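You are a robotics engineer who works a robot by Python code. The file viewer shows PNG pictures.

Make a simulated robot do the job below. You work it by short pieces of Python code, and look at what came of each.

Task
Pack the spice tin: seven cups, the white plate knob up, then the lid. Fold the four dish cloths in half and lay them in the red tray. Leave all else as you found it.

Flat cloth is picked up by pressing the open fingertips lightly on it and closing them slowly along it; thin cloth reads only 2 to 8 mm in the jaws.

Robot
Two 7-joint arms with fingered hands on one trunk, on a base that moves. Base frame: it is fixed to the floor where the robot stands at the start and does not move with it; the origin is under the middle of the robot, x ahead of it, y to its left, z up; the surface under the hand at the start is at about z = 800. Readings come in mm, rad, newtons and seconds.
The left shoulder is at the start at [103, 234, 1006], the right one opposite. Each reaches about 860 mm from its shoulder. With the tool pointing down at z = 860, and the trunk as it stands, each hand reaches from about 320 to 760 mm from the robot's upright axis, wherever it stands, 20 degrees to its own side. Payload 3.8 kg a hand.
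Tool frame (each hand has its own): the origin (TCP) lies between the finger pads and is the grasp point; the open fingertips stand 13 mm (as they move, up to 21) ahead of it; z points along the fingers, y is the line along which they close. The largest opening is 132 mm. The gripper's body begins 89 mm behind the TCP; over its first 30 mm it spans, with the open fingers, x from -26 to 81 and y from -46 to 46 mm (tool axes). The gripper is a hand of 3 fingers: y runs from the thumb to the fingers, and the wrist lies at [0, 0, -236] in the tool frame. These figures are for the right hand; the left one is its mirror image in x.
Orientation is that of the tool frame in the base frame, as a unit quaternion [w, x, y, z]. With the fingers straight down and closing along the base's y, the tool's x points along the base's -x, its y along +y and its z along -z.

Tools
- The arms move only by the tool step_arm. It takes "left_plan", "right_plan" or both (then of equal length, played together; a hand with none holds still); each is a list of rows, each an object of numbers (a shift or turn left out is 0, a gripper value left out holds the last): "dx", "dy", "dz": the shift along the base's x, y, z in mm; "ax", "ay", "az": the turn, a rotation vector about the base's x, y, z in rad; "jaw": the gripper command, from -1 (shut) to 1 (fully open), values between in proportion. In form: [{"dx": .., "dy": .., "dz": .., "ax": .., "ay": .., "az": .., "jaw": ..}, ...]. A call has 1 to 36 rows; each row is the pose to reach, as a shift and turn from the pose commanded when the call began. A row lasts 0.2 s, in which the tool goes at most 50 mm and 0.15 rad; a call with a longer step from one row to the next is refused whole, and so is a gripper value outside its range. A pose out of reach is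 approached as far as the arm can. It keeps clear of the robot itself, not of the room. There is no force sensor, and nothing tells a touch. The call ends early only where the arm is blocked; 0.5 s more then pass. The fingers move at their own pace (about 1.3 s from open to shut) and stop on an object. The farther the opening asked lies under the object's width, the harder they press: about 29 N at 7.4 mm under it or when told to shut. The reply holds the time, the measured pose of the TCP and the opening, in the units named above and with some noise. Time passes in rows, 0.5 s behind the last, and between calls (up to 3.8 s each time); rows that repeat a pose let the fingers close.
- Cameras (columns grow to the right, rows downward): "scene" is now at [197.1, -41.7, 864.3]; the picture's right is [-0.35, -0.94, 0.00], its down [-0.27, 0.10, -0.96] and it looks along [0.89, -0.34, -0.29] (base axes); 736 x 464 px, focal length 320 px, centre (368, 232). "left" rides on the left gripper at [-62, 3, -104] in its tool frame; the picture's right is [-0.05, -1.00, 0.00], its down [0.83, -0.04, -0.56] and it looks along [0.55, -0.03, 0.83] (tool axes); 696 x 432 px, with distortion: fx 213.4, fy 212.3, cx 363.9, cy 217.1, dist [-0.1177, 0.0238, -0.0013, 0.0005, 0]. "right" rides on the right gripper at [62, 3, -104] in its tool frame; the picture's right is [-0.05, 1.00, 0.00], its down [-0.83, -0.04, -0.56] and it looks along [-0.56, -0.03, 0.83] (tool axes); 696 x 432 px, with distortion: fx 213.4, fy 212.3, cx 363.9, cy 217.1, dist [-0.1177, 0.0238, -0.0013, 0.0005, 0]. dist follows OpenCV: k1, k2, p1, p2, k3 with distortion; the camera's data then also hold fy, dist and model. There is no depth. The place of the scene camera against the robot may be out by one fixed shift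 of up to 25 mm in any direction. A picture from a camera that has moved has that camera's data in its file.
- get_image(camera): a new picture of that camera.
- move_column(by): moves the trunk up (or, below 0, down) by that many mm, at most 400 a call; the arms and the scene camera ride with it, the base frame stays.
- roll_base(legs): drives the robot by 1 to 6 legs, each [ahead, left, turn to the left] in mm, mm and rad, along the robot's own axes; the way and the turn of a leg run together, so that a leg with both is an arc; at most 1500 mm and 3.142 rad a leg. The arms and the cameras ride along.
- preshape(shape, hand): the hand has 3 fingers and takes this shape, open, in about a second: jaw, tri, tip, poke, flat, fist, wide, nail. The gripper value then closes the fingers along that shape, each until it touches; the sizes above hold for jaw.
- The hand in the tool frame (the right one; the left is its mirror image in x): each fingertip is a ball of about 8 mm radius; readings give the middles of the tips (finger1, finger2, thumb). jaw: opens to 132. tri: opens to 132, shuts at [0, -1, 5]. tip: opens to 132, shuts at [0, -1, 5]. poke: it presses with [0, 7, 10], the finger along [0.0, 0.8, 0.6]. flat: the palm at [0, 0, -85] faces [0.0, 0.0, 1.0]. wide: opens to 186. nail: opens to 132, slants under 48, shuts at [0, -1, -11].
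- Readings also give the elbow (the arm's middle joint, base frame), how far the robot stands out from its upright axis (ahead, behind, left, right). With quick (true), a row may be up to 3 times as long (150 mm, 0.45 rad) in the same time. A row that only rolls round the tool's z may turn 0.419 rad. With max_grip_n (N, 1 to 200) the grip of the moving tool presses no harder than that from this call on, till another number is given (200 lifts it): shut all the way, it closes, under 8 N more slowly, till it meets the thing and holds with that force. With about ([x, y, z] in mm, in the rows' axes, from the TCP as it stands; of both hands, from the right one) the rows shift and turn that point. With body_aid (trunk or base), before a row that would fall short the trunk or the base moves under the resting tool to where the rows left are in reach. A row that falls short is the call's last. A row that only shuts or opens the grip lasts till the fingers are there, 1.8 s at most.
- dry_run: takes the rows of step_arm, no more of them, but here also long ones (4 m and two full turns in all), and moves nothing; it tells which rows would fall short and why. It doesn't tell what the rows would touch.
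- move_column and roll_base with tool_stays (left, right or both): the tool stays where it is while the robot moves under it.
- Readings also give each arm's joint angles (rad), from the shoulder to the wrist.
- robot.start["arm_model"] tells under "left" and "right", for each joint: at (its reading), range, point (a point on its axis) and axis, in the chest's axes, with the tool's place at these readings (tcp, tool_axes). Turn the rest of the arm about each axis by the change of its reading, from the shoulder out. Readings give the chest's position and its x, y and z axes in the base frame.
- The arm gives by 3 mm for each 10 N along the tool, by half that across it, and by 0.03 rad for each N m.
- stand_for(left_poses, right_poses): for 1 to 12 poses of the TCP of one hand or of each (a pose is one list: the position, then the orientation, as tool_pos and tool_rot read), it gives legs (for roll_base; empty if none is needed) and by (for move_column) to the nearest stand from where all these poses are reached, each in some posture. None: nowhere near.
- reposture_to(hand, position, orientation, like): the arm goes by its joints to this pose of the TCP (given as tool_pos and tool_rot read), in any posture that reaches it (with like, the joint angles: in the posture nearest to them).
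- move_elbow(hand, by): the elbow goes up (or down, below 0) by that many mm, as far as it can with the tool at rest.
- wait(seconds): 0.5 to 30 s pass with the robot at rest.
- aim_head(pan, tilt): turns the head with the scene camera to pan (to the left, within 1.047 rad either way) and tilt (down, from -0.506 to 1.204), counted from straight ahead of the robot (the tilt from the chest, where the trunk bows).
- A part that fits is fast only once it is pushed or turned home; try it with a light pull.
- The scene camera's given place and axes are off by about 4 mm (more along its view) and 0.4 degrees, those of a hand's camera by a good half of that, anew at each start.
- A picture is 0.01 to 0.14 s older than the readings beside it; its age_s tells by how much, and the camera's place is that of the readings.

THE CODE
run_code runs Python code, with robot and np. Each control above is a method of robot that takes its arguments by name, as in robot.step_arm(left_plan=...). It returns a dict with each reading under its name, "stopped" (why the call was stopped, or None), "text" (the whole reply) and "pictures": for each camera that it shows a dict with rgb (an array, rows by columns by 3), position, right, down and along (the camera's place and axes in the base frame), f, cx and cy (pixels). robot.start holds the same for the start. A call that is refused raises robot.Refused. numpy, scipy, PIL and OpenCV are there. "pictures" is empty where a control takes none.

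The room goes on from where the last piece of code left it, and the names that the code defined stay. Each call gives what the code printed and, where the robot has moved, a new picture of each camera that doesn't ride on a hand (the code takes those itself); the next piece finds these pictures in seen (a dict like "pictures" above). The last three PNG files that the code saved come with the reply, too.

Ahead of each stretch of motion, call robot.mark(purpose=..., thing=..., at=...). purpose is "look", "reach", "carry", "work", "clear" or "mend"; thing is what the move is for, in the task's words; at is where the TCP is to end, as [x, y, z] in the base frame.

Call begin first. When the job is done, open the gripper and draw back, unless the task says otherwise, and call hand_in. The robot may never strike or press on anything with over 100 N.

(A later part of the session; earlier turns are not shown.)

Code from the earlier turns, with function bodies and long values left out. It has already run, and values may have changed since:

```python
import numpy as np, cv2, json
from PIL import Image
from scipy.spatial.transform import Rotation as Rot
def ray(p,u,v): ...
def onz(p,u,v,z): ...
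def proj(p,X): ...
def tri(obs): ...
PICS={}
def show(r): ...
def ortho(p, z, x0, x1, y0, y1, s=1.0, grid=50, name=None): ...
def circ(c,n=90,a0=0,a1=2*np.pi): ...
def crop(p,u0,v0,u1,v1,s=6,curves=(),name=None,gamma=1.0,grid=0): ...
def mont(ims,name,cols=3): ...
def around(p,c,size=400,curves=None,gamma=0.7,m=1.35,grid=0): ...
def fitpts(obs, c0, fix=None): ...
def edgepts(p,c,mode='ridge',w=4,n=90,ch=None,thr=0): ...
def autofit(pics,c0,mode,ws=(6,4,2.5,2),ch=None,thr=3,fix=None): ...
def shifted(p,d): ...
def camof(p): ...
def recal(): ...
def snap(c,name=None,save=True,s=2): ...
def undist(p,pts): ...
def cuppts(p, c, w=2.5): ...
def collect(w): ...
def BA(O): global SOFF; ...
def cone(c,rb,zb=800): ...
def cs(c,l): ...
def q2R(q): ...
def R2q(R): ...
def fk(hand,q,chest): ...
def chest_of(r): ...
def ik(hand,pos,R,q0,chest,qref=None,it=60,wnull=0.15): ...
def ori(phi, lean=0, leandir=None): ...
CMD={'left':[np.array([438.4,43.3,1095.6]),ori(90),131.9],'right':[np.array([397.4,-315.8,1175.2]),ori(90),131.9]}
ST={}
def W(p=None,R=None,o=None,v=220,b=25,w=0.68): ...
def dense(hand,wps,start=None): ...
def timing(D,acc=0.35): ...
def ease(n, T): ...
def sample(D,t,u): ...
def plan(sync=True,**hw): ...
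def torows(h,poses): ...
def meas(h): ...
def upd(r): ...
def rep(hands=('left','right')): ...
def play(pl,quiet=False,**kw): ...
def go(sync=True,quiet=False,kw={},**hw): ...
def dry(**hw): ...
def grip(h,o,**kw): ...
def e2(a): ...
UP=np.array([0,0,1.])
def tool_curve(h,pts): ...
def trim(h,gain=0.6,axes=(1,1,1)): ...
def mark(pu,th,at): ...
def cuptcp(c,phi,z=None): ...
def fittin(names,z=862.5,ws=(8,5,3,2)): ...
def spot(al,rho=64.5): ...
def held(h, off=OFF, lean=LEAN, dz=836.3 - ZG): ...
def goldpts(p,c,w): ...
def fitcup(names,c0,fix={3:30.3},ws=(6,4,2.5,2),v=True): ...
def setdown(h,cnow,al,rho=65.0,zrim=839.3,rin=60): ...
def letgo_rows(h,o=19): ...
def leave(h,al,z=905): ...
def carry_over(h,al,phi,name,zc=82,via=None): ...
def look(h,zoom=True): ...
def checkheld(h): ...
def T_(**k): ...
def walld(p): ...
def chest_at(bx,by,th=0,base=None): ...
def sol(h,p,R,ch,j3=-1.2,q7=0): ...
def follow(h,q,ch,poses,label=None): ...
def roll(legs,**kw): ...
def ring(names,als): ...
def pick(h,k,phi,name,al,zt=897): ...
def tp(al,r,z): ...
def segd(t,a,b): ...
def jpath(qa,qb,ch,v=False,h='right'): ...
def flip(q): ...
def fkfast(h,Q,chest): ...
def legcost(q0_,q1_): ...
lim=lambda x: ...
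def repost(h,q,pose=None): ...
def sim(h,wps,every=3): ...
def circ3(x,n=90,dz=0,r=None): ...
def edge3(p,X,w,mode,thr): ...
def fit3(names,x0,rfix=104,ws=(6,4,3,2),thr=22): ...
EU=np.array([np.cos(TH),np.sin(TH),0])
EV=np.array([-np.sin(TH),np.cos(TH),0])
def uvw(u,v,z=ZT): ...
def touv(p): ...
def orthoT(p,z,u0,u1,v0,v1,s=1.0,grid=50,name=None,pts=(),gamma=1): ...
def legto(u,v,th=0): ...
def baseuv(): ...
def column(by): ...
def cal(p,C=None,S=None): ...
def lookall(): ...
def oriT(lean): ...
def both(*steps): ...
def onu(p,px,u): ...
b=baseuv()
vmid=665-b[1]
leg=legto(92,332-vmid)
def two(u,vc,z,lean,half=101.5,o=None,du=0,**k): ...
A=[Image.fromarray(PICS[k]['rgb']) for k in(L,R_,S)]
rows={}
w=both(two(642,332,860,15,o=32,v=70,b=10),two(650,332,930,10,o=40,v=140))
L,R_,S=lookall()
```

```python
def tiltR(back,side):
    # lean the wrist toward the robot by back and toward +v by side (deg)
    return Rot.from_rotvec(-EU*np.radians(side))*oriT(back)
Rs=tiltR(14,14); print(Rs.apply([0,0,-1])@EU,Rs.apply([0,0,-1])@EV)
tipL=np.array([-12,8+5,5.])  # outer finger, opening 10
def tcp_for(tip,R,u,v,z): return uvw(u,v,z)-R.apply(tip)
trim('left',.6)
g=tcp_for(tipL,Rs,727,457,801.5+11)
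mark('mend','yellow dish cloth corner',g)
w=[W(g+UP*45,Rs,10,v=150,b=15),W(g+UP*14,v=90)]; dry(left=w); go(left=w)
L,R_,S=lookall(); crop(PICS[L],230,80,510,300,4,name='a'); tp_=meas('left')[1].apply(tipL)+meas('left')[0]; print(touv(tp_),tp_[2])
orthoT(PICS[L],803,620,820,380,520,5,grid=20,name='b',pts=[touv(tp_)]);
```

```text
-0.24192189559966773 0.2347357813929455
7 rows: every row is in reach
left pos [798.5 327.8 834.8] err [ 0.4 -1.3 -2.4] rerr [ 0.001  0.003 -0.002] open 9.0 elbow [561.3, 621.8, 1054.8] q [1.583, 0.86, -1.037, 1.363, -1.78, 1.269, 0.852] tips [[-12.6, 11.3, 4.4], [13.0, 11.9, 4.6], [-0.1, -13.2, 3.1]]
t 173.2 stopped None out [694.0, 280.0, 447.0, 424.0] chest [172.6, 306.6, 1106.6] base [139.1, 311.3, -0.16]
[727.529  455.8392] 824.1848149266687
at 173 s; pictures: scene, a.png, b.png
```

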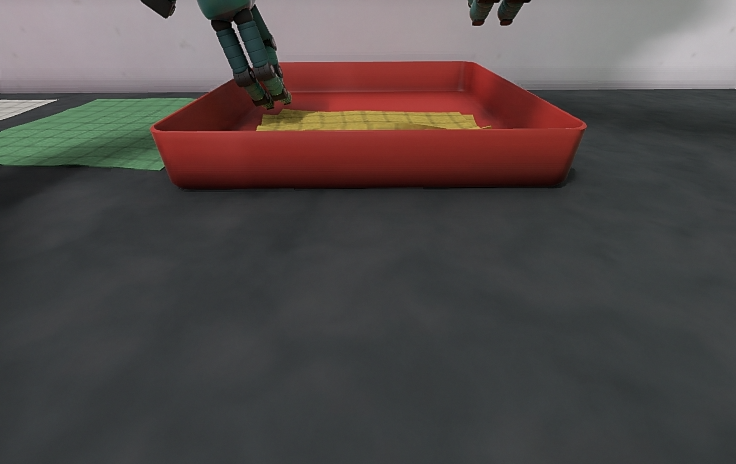

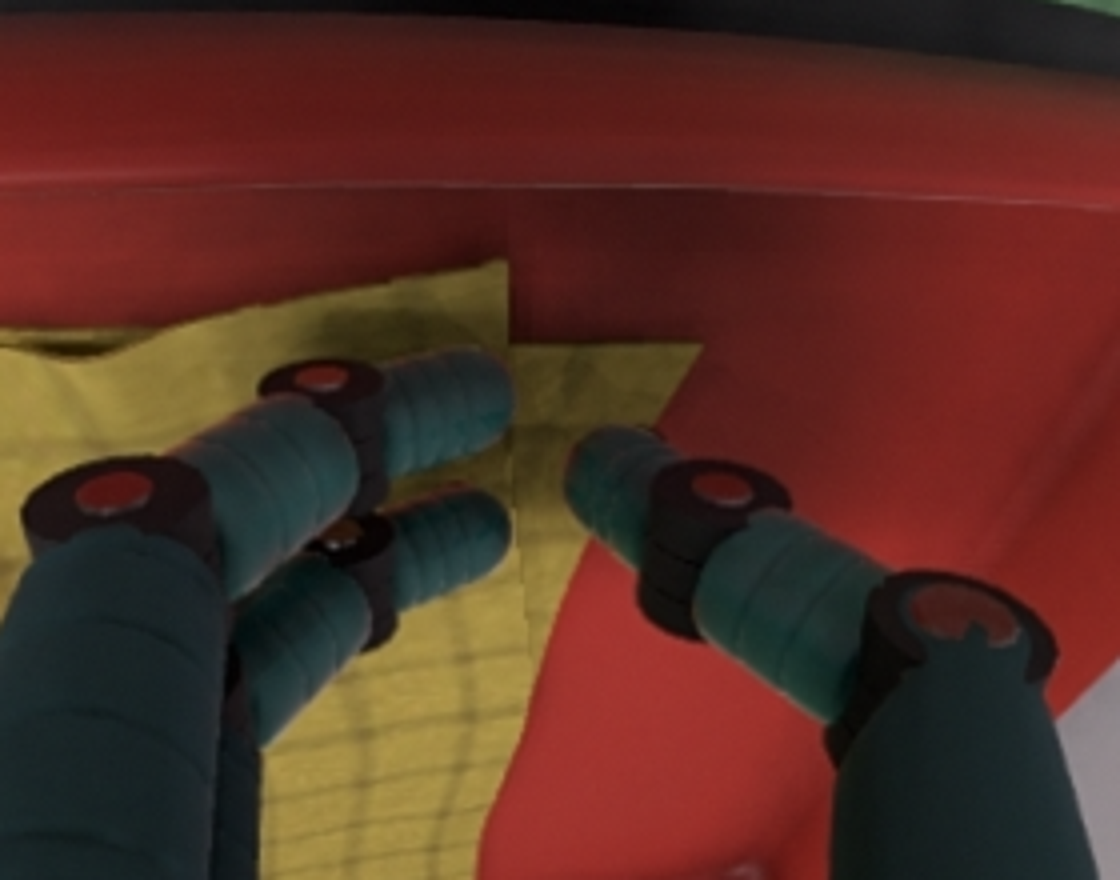

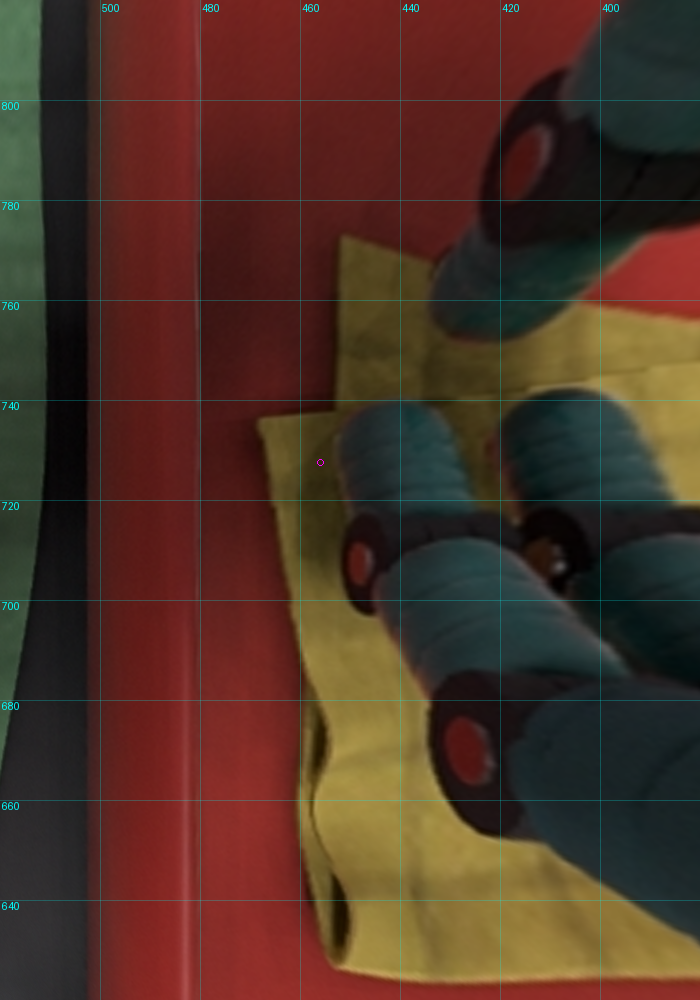

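```python
p0=CMD['left'][0].copy(); m0=meas('left')[0]
p1=p0+EU*1.5+EV*4-UP*13
go(left=[W(p1+UP*5,v=40,b=0),W(p1,v=25)]); print('moved',meas('left')[0]-m0)
L,R_,S=lookall(); I1=orthoT(PICS[L],803,600,820,380,520,4,grid=20)
go(left=[W(p1+EU*18,v=30)])
L,R_,S=lookall(); crop(PICS[L],230,80,510,300,4,name='a'); tp_=meas('left')[1].apply(tipL)+meas('left')[0]; print(touv(tp_),tp_[2])
mont([I1,orthoT(PICS[L],803,600,820,380,520,4,grid=20,pts=[touv(tp_)])],'b',2)
```

```text
left pos [799.2 333.9 824.6] err [-1.   1.1  0.4] rerr [ 0.004  0.003 -0.001] open 10.0 elbow [557.9, 624.0, 1048.6] q [1.564, 0.857, -1.042, 1.347, -1.785, 1.248, 0.834] tips [[-12.6, 11.3, 4.4], [12.6, 13.1, 4.7], [0.4, -13.6, 3.5]]
t 174.3 stopped None out [697.0, 280.0, 448.0, 424.0] chest [172.4, 306.6, 1106.6] base [139.1, 311.3, -0.16]
moved [  0.7   6.1 -10.2]
left pos [818.3 330.2 824.5] err [0.3 0.2 0.3] rerr [ 0.003  0.004 -0.002] open 10.0 elbow [564.5, 607.2, 1048.5] q [1.59, 0.812, -1.042, 1.236, -1.772, 1.248, 0.768] tips [[-12.0, 13.6, 4.3], [12.6, 13.1, 4.7], [0.4, -13.6, 3.5]]
t 175.6 stopped None out [715.0, 280.0, 434.0, 424.0] chest [172.4, 306.6, 1106.6] base [139.1, 311.3, -0.16]
[746.713  461.2537] 813.9144251209179
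at 176 s; pictures: scene, a.png, b.png
```

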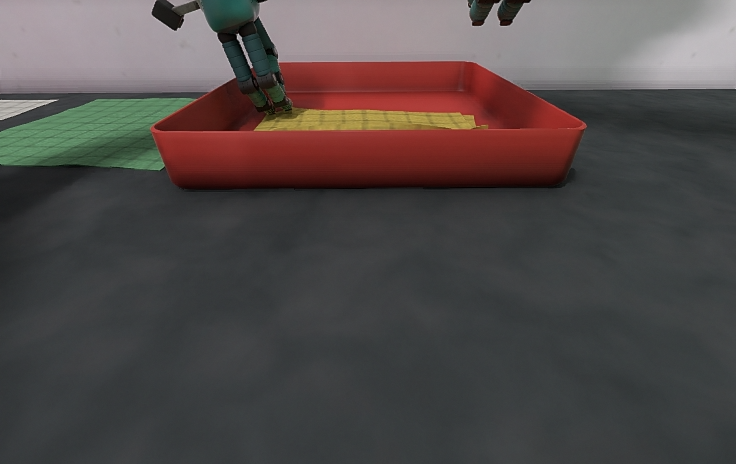

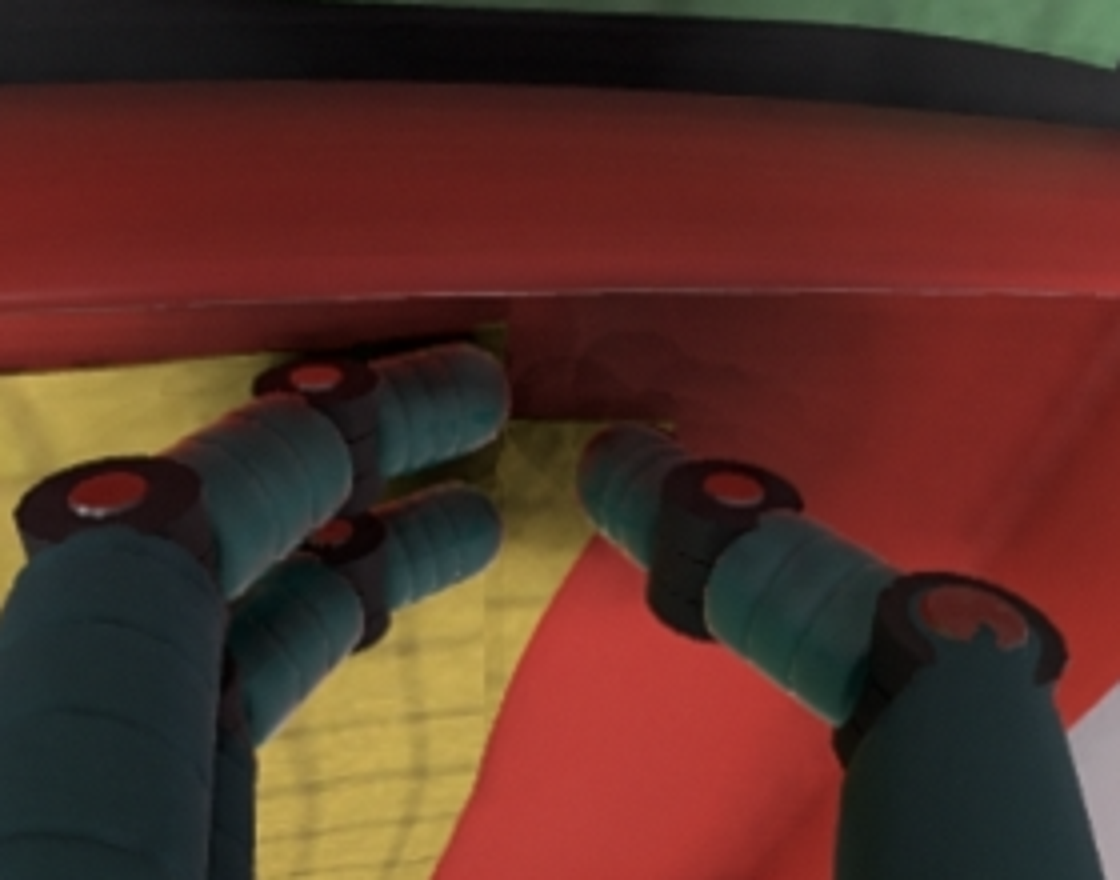

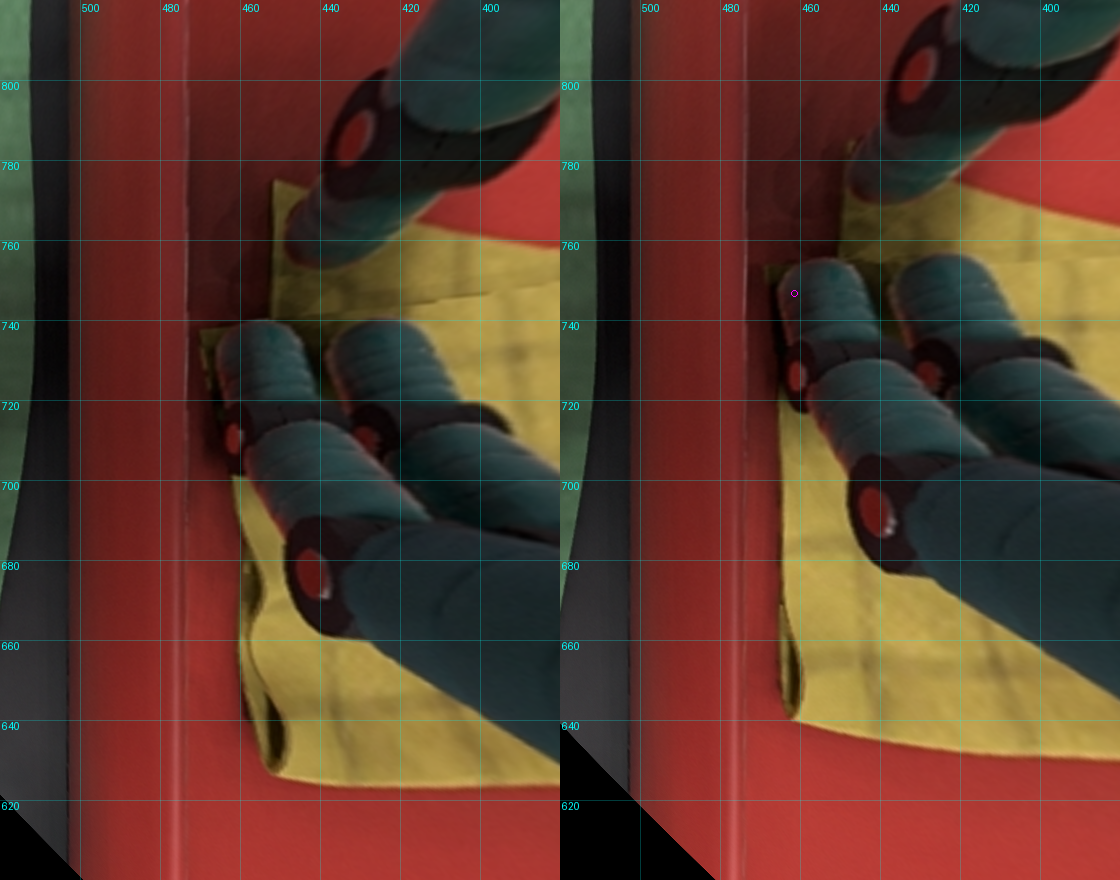

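```python
p0=CMD['left'][0].copy()
def ph(deg): return deg-8.8   # heading in the counter's axes -> base azimuth
c_=uvw(755,447,817)
for back in(0,):
    w=[W(p0+UP*30,v=80,b=10),W(uvw(720,420,905),ori(ph(120)),30,b=0),W(uvw(725,425,905),ori(ph(45)),b=0),W(uvw(735,440,900),ori(ph(-22)),b=10),W(c_,v=100)]
    dry(left=w); sim('left',w,6)
```

```text
34 rows: left hand would fall short: row 27, 28, 29, 30, 31, 32, 33, 34 (row 27: joint 3, 7 at its end (1 is at the shoulder); short by 2.0 mm and 0.506 rad; another posture of the arm reaches the last pose; with body_aid the robot looks for a place from which the rows are in reach)
0 [818. 330. 834.] [ 1.6   0.82 -1.04  1.26 -1.77  1.26  0.78] 0.1 [ 564.  611. 1053.] wall 1089.0
6 [794. 316. 883.] [ 1.77  0.74 -1.09  1.12 -1.65  1.52  0.18] 0.0 [ 577.  567. 1092.] wall 1048.0
12 [777. 306. 905.] [ 1.88  0.65 -1.16  1.03 -1.64  1.67 -0.57] 0.1 [ 579.  529. 1115.] wall 1011.0
18 [781. 308. 905.] [ 1.88  0.65 -1.17  1.01 -1.63  1.66 -1.38] 0.1 [ 579.  528. 1117.] wall 1010.0
24 [788. 316. 902.] [ 1.89  0.65 -1.18  0.99 -1.62  1.65 -2.22] 0.1 [ 579.  530. 1117.] wall 1011.0
30 [803. 324. 865.] [ 1.84  0.62 -1.21  0.89 -1.64  1.58 -2.85] 0.0 [ 579.  523. 1100.] wall 1004.0
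33 [814. 326. 817.] [ 1.79  0.55 -1.23  0.76 -1.67  1.5  -2.93] 0.2 [ 576.  506. 1076.] wall 987.0
at 176 s; pictures: scene
```

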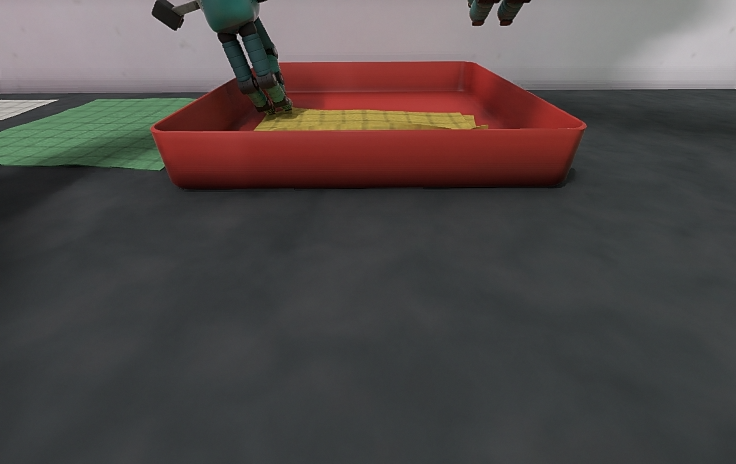

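```python
for yaw in(-8,0):
    w=[W(p0+UP*30,v=80,b=10),W(uvw(735,430,880),ori(ph(120)),30,b=0),W(uvw(740,440,880),ori(ph(45)),b=0),W(uvw(750,452,865),ori(ph(yaw)),b=10),W(uvw(752,457,817),v=100)]
    dry(left=w)
sim('left',w,8)
```

```text
30 rows: left hand would fall short: row 26, 27, 28, 29, 30 (row 26: joint 5, 6, 7 at its end (1 is at the shoulder); short by 2.0 mm and 0.489 rad; another posture of the arm reaches the last pose; with body_aid the robot looks for a place from which the rows are in reach)
29 rows: left hand would fall short: row 26, 27, 28, 29 (row 26: joint 5, 6, 7 at its end (1 is at the shoulder); short by 2.0 mm and 0.489 rad; another posture of the arm reaches the last pose; with body_aid the robot looks for a place from which the rows are in reach)
0 [818. 330. 834.] [ 1.6   0.82 -1.04  1.26 -1.77  1.26  0.78] 0.1 [ 564.  611. 1053.] wall 1089.0
8 [797. 316. 875.] [ 1.81  0.66 -1.13  0.99 -1.66  1.57 -0.13] 0.0 [ 579.  539. 1096.] wall 1021.0
16 [796. 319. 880.] [ 1.86  0.63 -1.18  0.93 -1.65  1.62 -1.21] 0.1 [ 579.  524. 1105.] wall 1006.0
24 [808. 330. 868.] [ 1.85  0.62 -1.21  0.87 -1.64  1.59 -2.35] 0.2 [ 579.  523. 1101.] wall 1004.0
28 [813. 337. 817.] [ 1.78  0.59 -1.23  0.81 -1.67  1.5  -2.54] 0.1 [ 577.  519. 1076.] wall 1000.0
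at 176 s; pictures: scene
```

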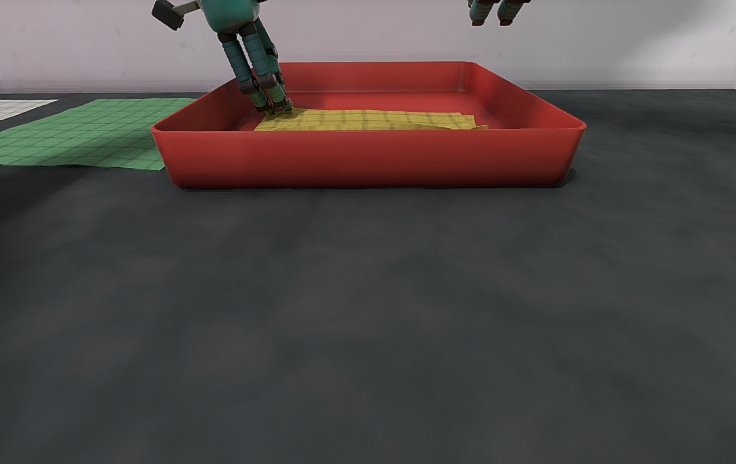

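```python
def torows(h,poses):
    p0,R0,_=CMD[h]; rows=[]; prev=np.zeros(3)
    for p,R,o in poses:
        d=p-p0; a=(R*R0.inv()).as_rotvec(); m=np.linalg.norm(a)
        if m>1e-6:
            b=a*(1-2*np.pi/m)
            if np.linalg.norm(b-prev)<np.linalg.norm(a-prev): a=b
        prev=a
        rows.append(dict(dx=float(d[0]),dy=float(d[1]),dz=float(d[2]),ax=float(a[0]),ay=float(a[1]),az=float(a[2]),jaw=float(np.clip(o/66-1,-1,1))))
    return rows
for yaw in(-12,-8):
    w=[W(p0+UP*30,v=80,b=10),W(uvw(735,430,880),ori(ph(120)),30,b=0),W(uvw(740,440,880),ori(ph(45)),b=0),W(uvw(750,452,865),ori(ph(yaw)),b=10),W(uvw(752,457,817),v=100)]
    dry(left=w)
```

```text
31 rows: every row is in reach
30 rows: every row is in reach
at 176 s; pictures: scene
```

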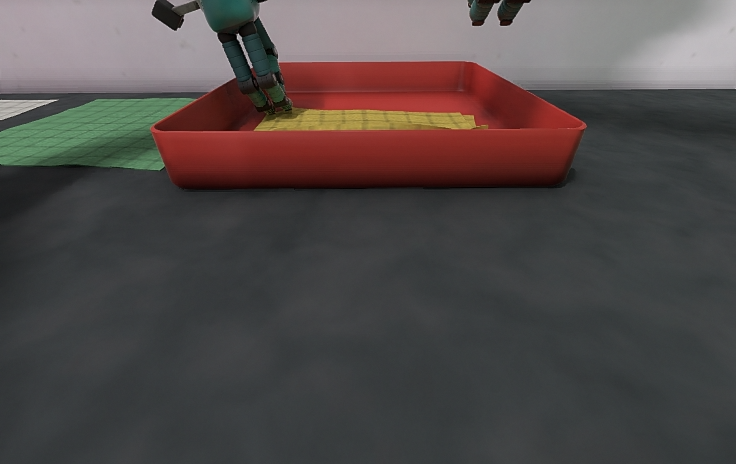

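```python
YW=-12
mark('mend','yellow dish cloth corner',uvw(752,457,817))
w=[W(p0+UP*35,v=100,b=15),W(uvw(735,440,880),ori(ph(120)),30,b=0,w=.72),W(uvw(740,445,880),ori(ph(45)),b=0,w=.72),W(uvw(752,457,868),ori(ph(YW)),b=10,w=.72),W(uvw(752,457,834),v=100)]
go(left=w)
def tipsuv(h):
    p,R=meas(h); T=R.apply(np.array(ST[h+'_fingertips']))+p; return np.c_[touv(T),T[:,2]]
L,R_,S=lookall(); T=tipsuv('left'); print(T.round(1))
crop(PICS[L],200,60,540,320,3,name='a'); mont([orthoT(PICS[k],803,600,820,380,520,4,grid=20,pts=T[:,:2]) for k in(L,R_)],'b',2)
```

```text
left pos [813.8 335.6 834.1] err [ 0.7 -1.   0.1] rerr [ 0.002 -0.003  0.   ] open 29.5 elbow [577.4, 516.7, 1086.5] q [1.808, 0.6, -1.234, 0.817, -1.649, 1.522, -2.744] tips [[-12.2, 23.2, 4.8], [12.2, 23.4, 5.3], [0.3, -24.3, 4.5]]
t 181.9 stopped None out [724.0, 280.0, 344.0, 424.0] chest [172.6, 306.7, 1106.6] base [139.1, 311.3, -0.16]
[[773.1 439.4 829.3]
 [778.3 463.2 828.9]
 [729.2 461.5 829.5]]
at 182 s; pictures: scene, a.png, b.png
```

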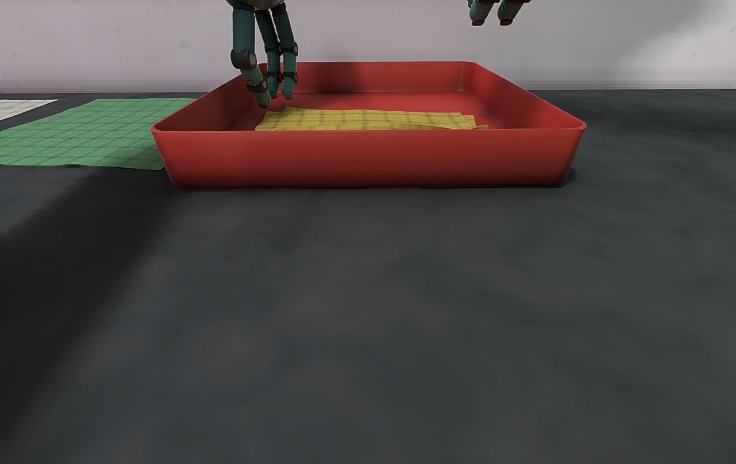

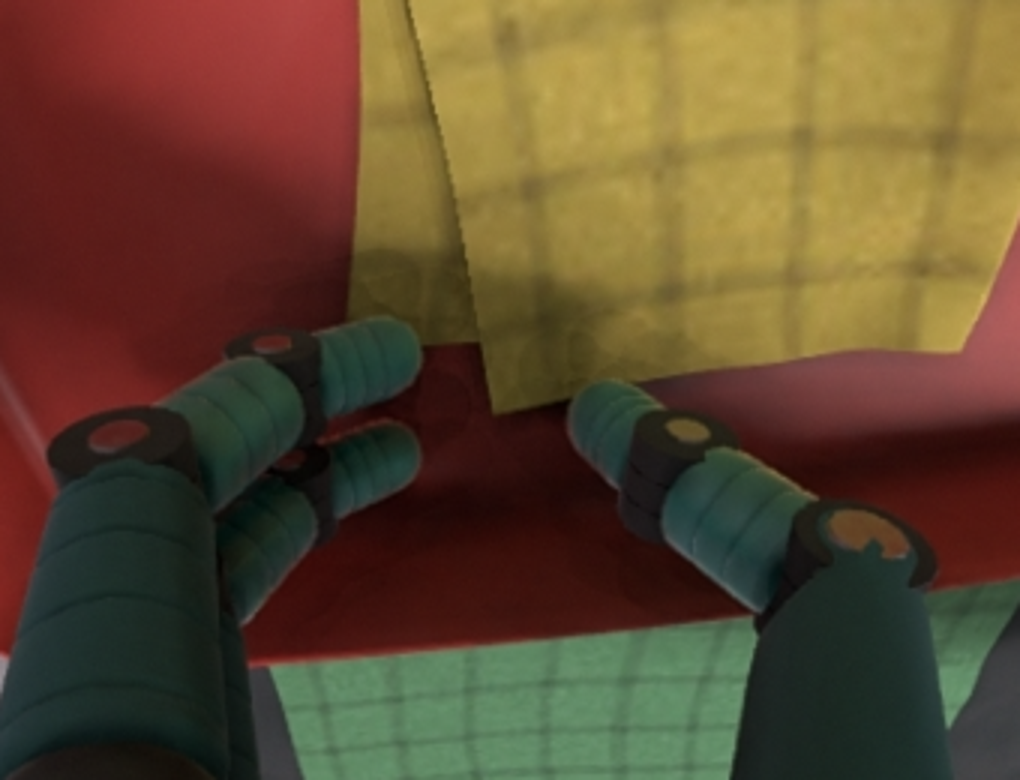

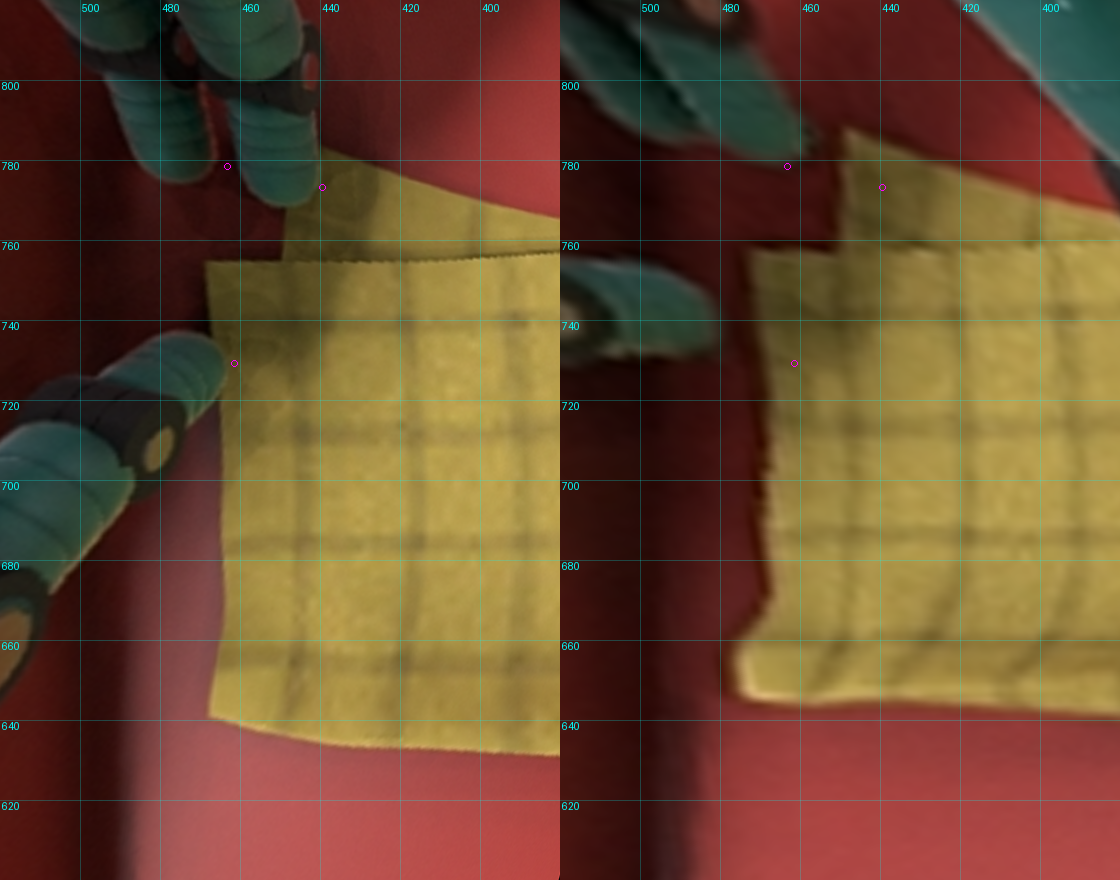

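```python
p0,R0,_=CMD['left']; p1=np.r_[(p0+EU*2+EV*0.5)[:2],815.0]
go(left=[W(p1+UP*7,v=60,b=0),W(p1,v=25)])
L,R_,S=lookall(); I1=orthoT(PICS[L],803,600,820,380,520,4,grid=20,pts=tipsuv('left')[:,:2])
H=p1+R0.apply([-12,8+15,0]); rows=[]
for f in np.linspace(0,1,9)[1:]:
    o=30-27*f; R=ori(ph(YW+12*f)); rows.append((H-R.apply([-12,8+o/2,0]),R,o))
play({'left':rows})
L,R_,S=lookall(); T=tipsuv('left'); print(T.round(1))
crop(PICS[L],200,60,540,320,3,name='a'); mont([I1]+[orthoT(PICS[k],803,600,820,380,520,4,grid=20,pts=T[:,:2]) for k in(L,R_)],'b',3)
```

```text
left pos [815.  335.3 818.5] err [-0.1 -1.5  3.5] rerr [-0.001 -0.003  0.   ] open 30.1 elbow [575.8, 513.6, 1080.4] q [1.791, 0.578, -1.239, 0.78, -1.656, 1.497, -2.765] tips [[-12.2, 23.2, 4.8], [12.2, 23.4, 5.3], [-0.1, -23.3, 4.2]]
t 182.8 stopped None out [726.0, 280.0, 338.0, 424.0] chest [170.9, 304.7, 1107.3] base [139.1, 311.3, -0.16]
left pos [824.3 330.7 815.1] err [-0.5  0.   0.1] rerr [-0.002 -0.004 -0.004] open 4.2 elbow [573.7, 492.4, 1077.6] q [1.81, 0.515, -1.239, 0.648, -1.658, 1.491, -2.623] tips [[-12.0, 5.9, 2.5], [12.3, 2.4, 2.5], [0.2, -4.7, 1.4]]
t 184.9 stopped None out [724.0, 280.0, 320.0, 424.0] chest [171.4, 304.8, 1107.1] base [139.1, 311.3, -0.16]
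[[769.9 440.9 812.6]
 [766.5 465.2 812.6]
 [759.3 453.1 813.7]]
at 185 s; pictures: scene, a.png, b.png
```

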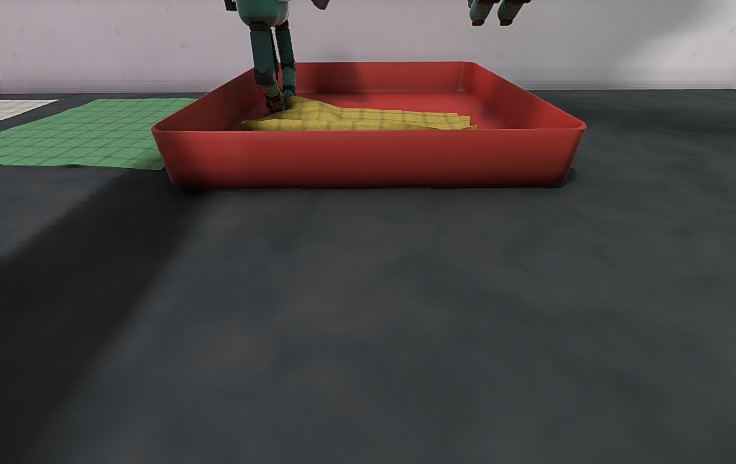

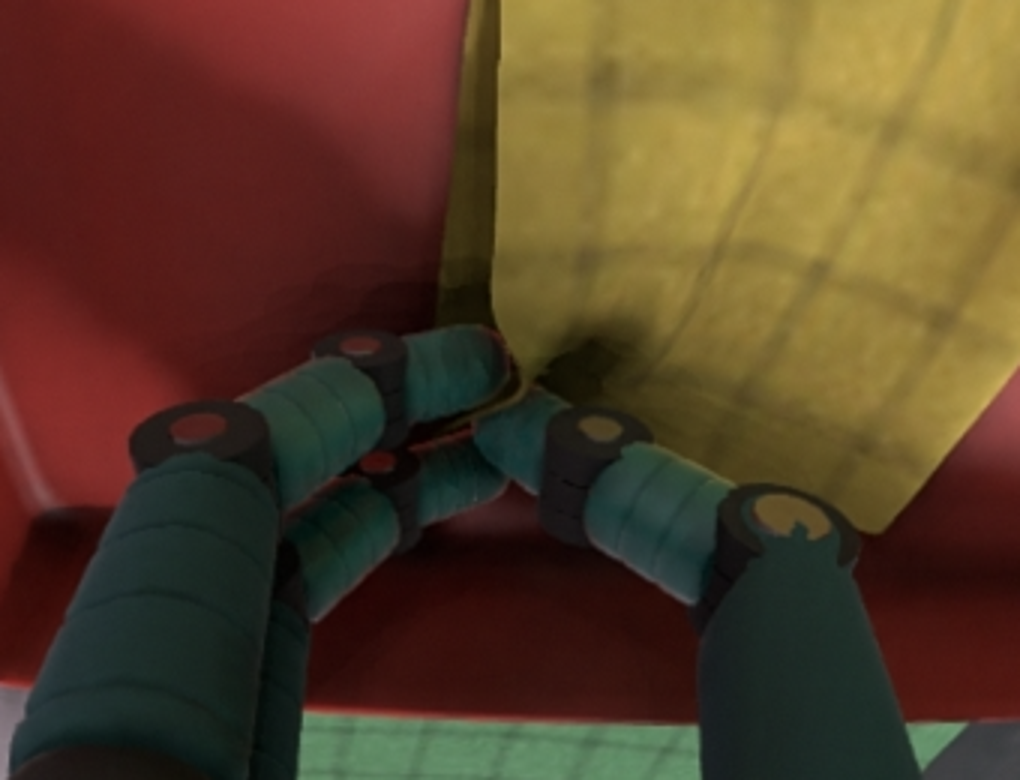

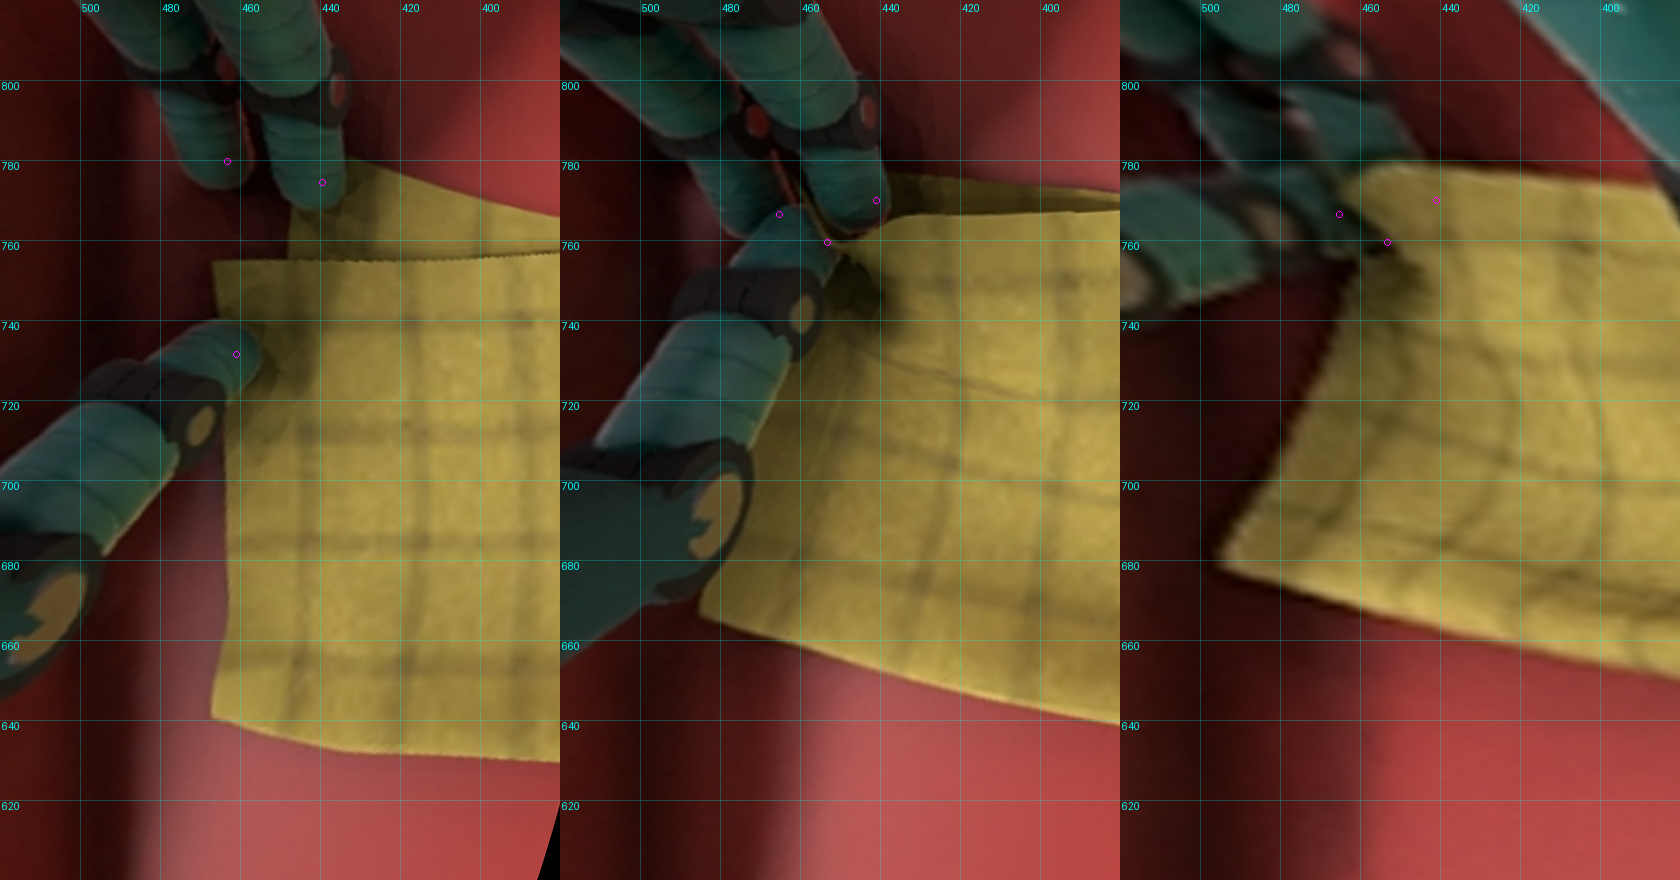

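```python
p0,R0,_=CMD['left']; p0=p0.copy()
play({'left':[(p0+UP*1.5,R0,0)]},quiet=True)
go(left=[W(p0+UP*38-EU*8,v=45)])
L,R_,S=lookall(); T=tipsuv('left'); print(T.round(1))
crop(PICS[L],180,20,560,320,3,name='a'); crop(PICS[S],200,60,520,140,5,name='c'); mont([orthoT(PICS[k],803,600,820,300,520,3,grid=20,pts=T[:,:2]) for k in(L,R_)],'b',2)
```

```text
left pos [816.3 330.1 853.2] err [-0.6 -1.8  0.2] rerr [ 0.001 -0.002 -0.006] open 1.5 elbow [576.3, 510.7, 1097.2] q [1.845, 0.586, -1.229, 0.782, -1.641, 1.553, -2.552] tips [[-11.7, 2.8, 3.8], [11.8, 1.3, 2.1], [0.3, -1.4, -0.6]]
t 187.2 stopped None out [715.0, 280.0, 336.0, 424.0] chest [171.8, 305.3, 1106.8] base [139.1, 311.3, -0.16]
[[758.9 439.4 849.4]
 [757.6 462.9 851.1]
 [754.8 451.4 853.8]]
at 187 s; pictures: scene, a.png, c.png, b.png
```

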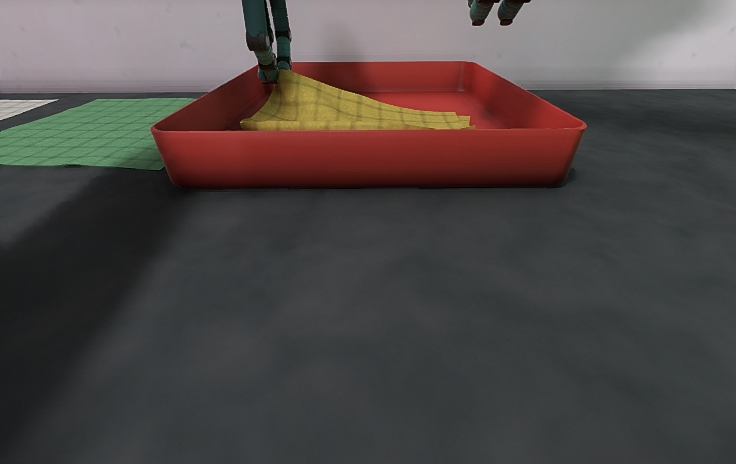

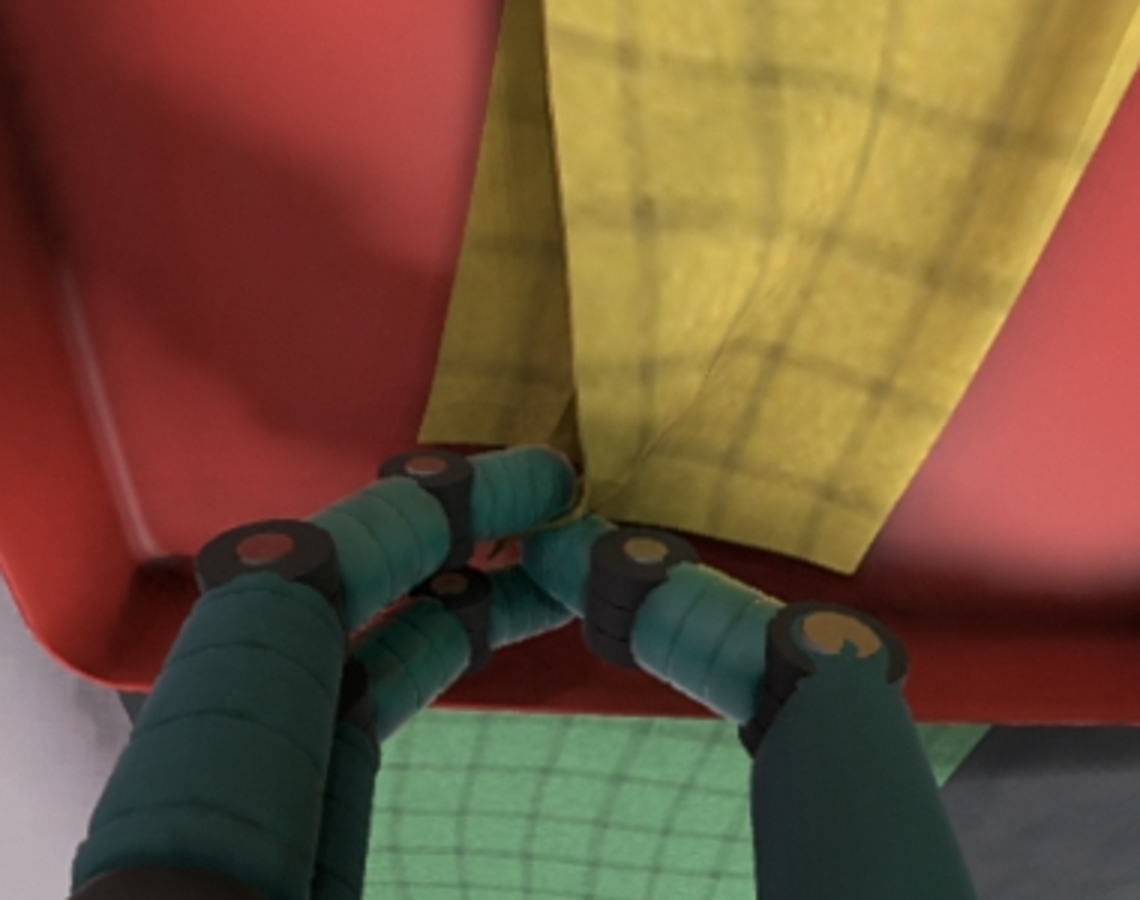

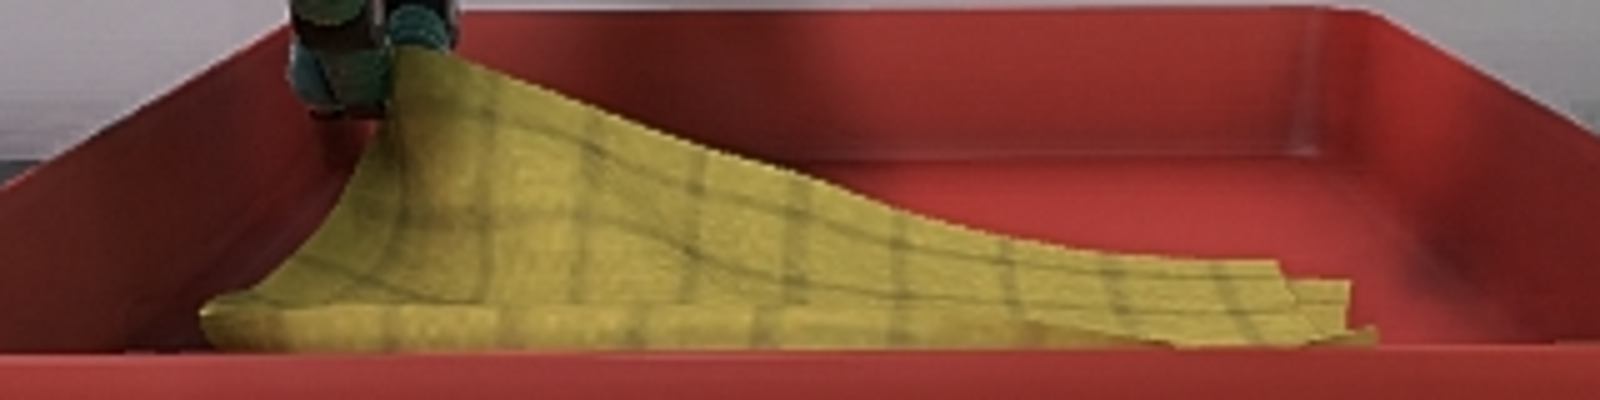

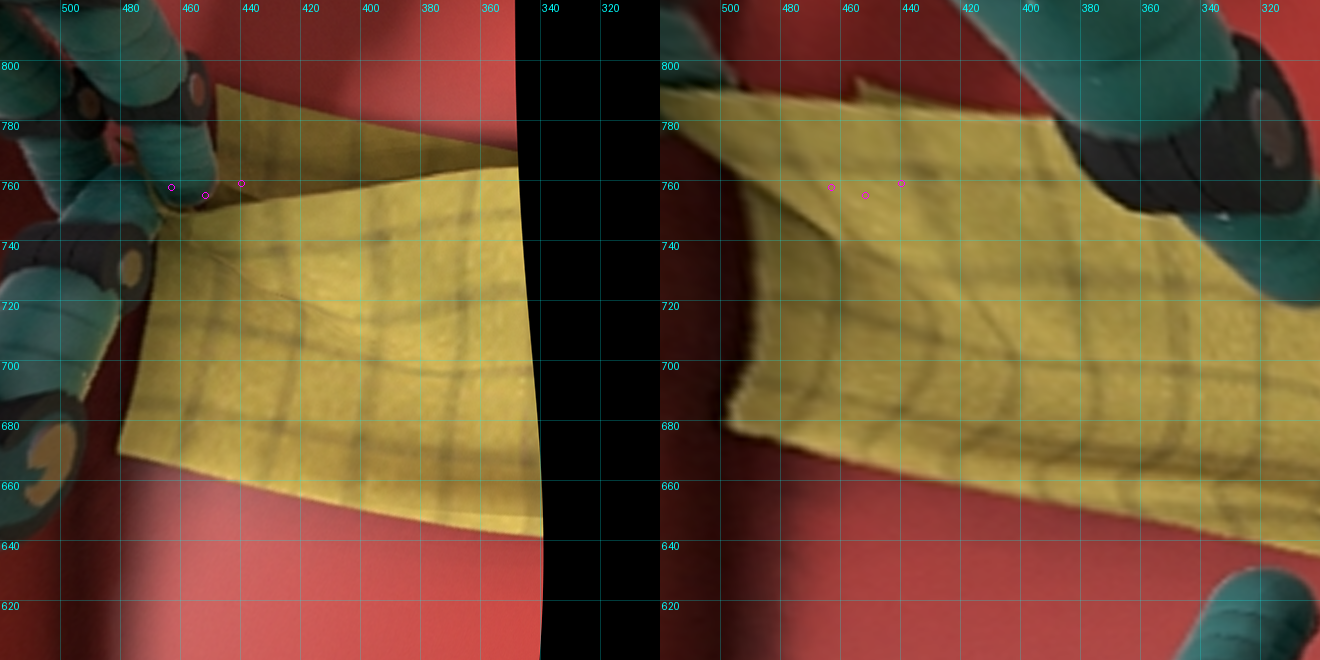

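```python
Rr=ori(ph(-3),8)
w=[W(uvw(770,444,840),Rr,v=50,b=10),W(uvw(777,442,823),v=35)]; dry(left=w); go(left=w)
L,R_,S=lookall(); I1=orthoT(PICS[L],803,600,820,300,520,3,grid=20,pts=tipsuv('left')[:,:2])
mark('clear','yellow dish cloth',uvw(700,450,930))
p,R,_=CMD['left']; play({'left':[(p+UP*dz,R,o) for dz,o in[(0,10),(2,20),(5,26),(12,30)]]},quiet=True)
go(left=[W(p+UP*45,v=90,b=20),W(uvw(720,440,905),ori(ph(15),8),40,v=120)])
L,R_,S=lookall(); crop(PICS[S],200,60,520,140,5,name='c'); mont([orthoT(PICS[k],803,580,840,160,510,2.2,grid=20) for k in(L,R_)],'b',2); I1.save('a.png')
```

```text
6 rows: every row is in reach
left pos [835.8 318.3 823.2] err [0.3 0.4 0.2] rerr [-0.002 -0.001  0.003] open 1.5 elbow [576.6, 518.8, 1077.7] q [1.794, 0.592, -1.251, 0.855, -1.726, 1.384, -2.529] tips [[-11.7, 2.8, 3.8], [11.8, 1.3, 2.1], [0.3, -1.4, -0.6]]
t 188.9 stopped None out [730.0, 280.0, 342.0, 424.0] chest [171.8, 305.3, 1106.8] base [139.1, 311.3, -0.16]
left pos [780.9 325.2 902.7] err [ 2.1  0.5 -2.3] rerr [-0.001 -0.008 -0.003] open 38.8 elbow [577.2, 566.9, 1121.8] q [1.869, 0.775, -1.222, 1.274, -1.702, 1.564, -1.974] tips [[-10.8, 27.3, 6.0], [12.7, 28.3, 5.6], [0.0, -28.9, 3.9]]
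t 192.1 stopped None out [690.0, 280.0, 392.0, 424.0] chest [171.8, 305.3, 1106.8] base [139.1, 311.3, -0.16]
at 192 s; pictures: scene, c.png, b.png, a.png
```

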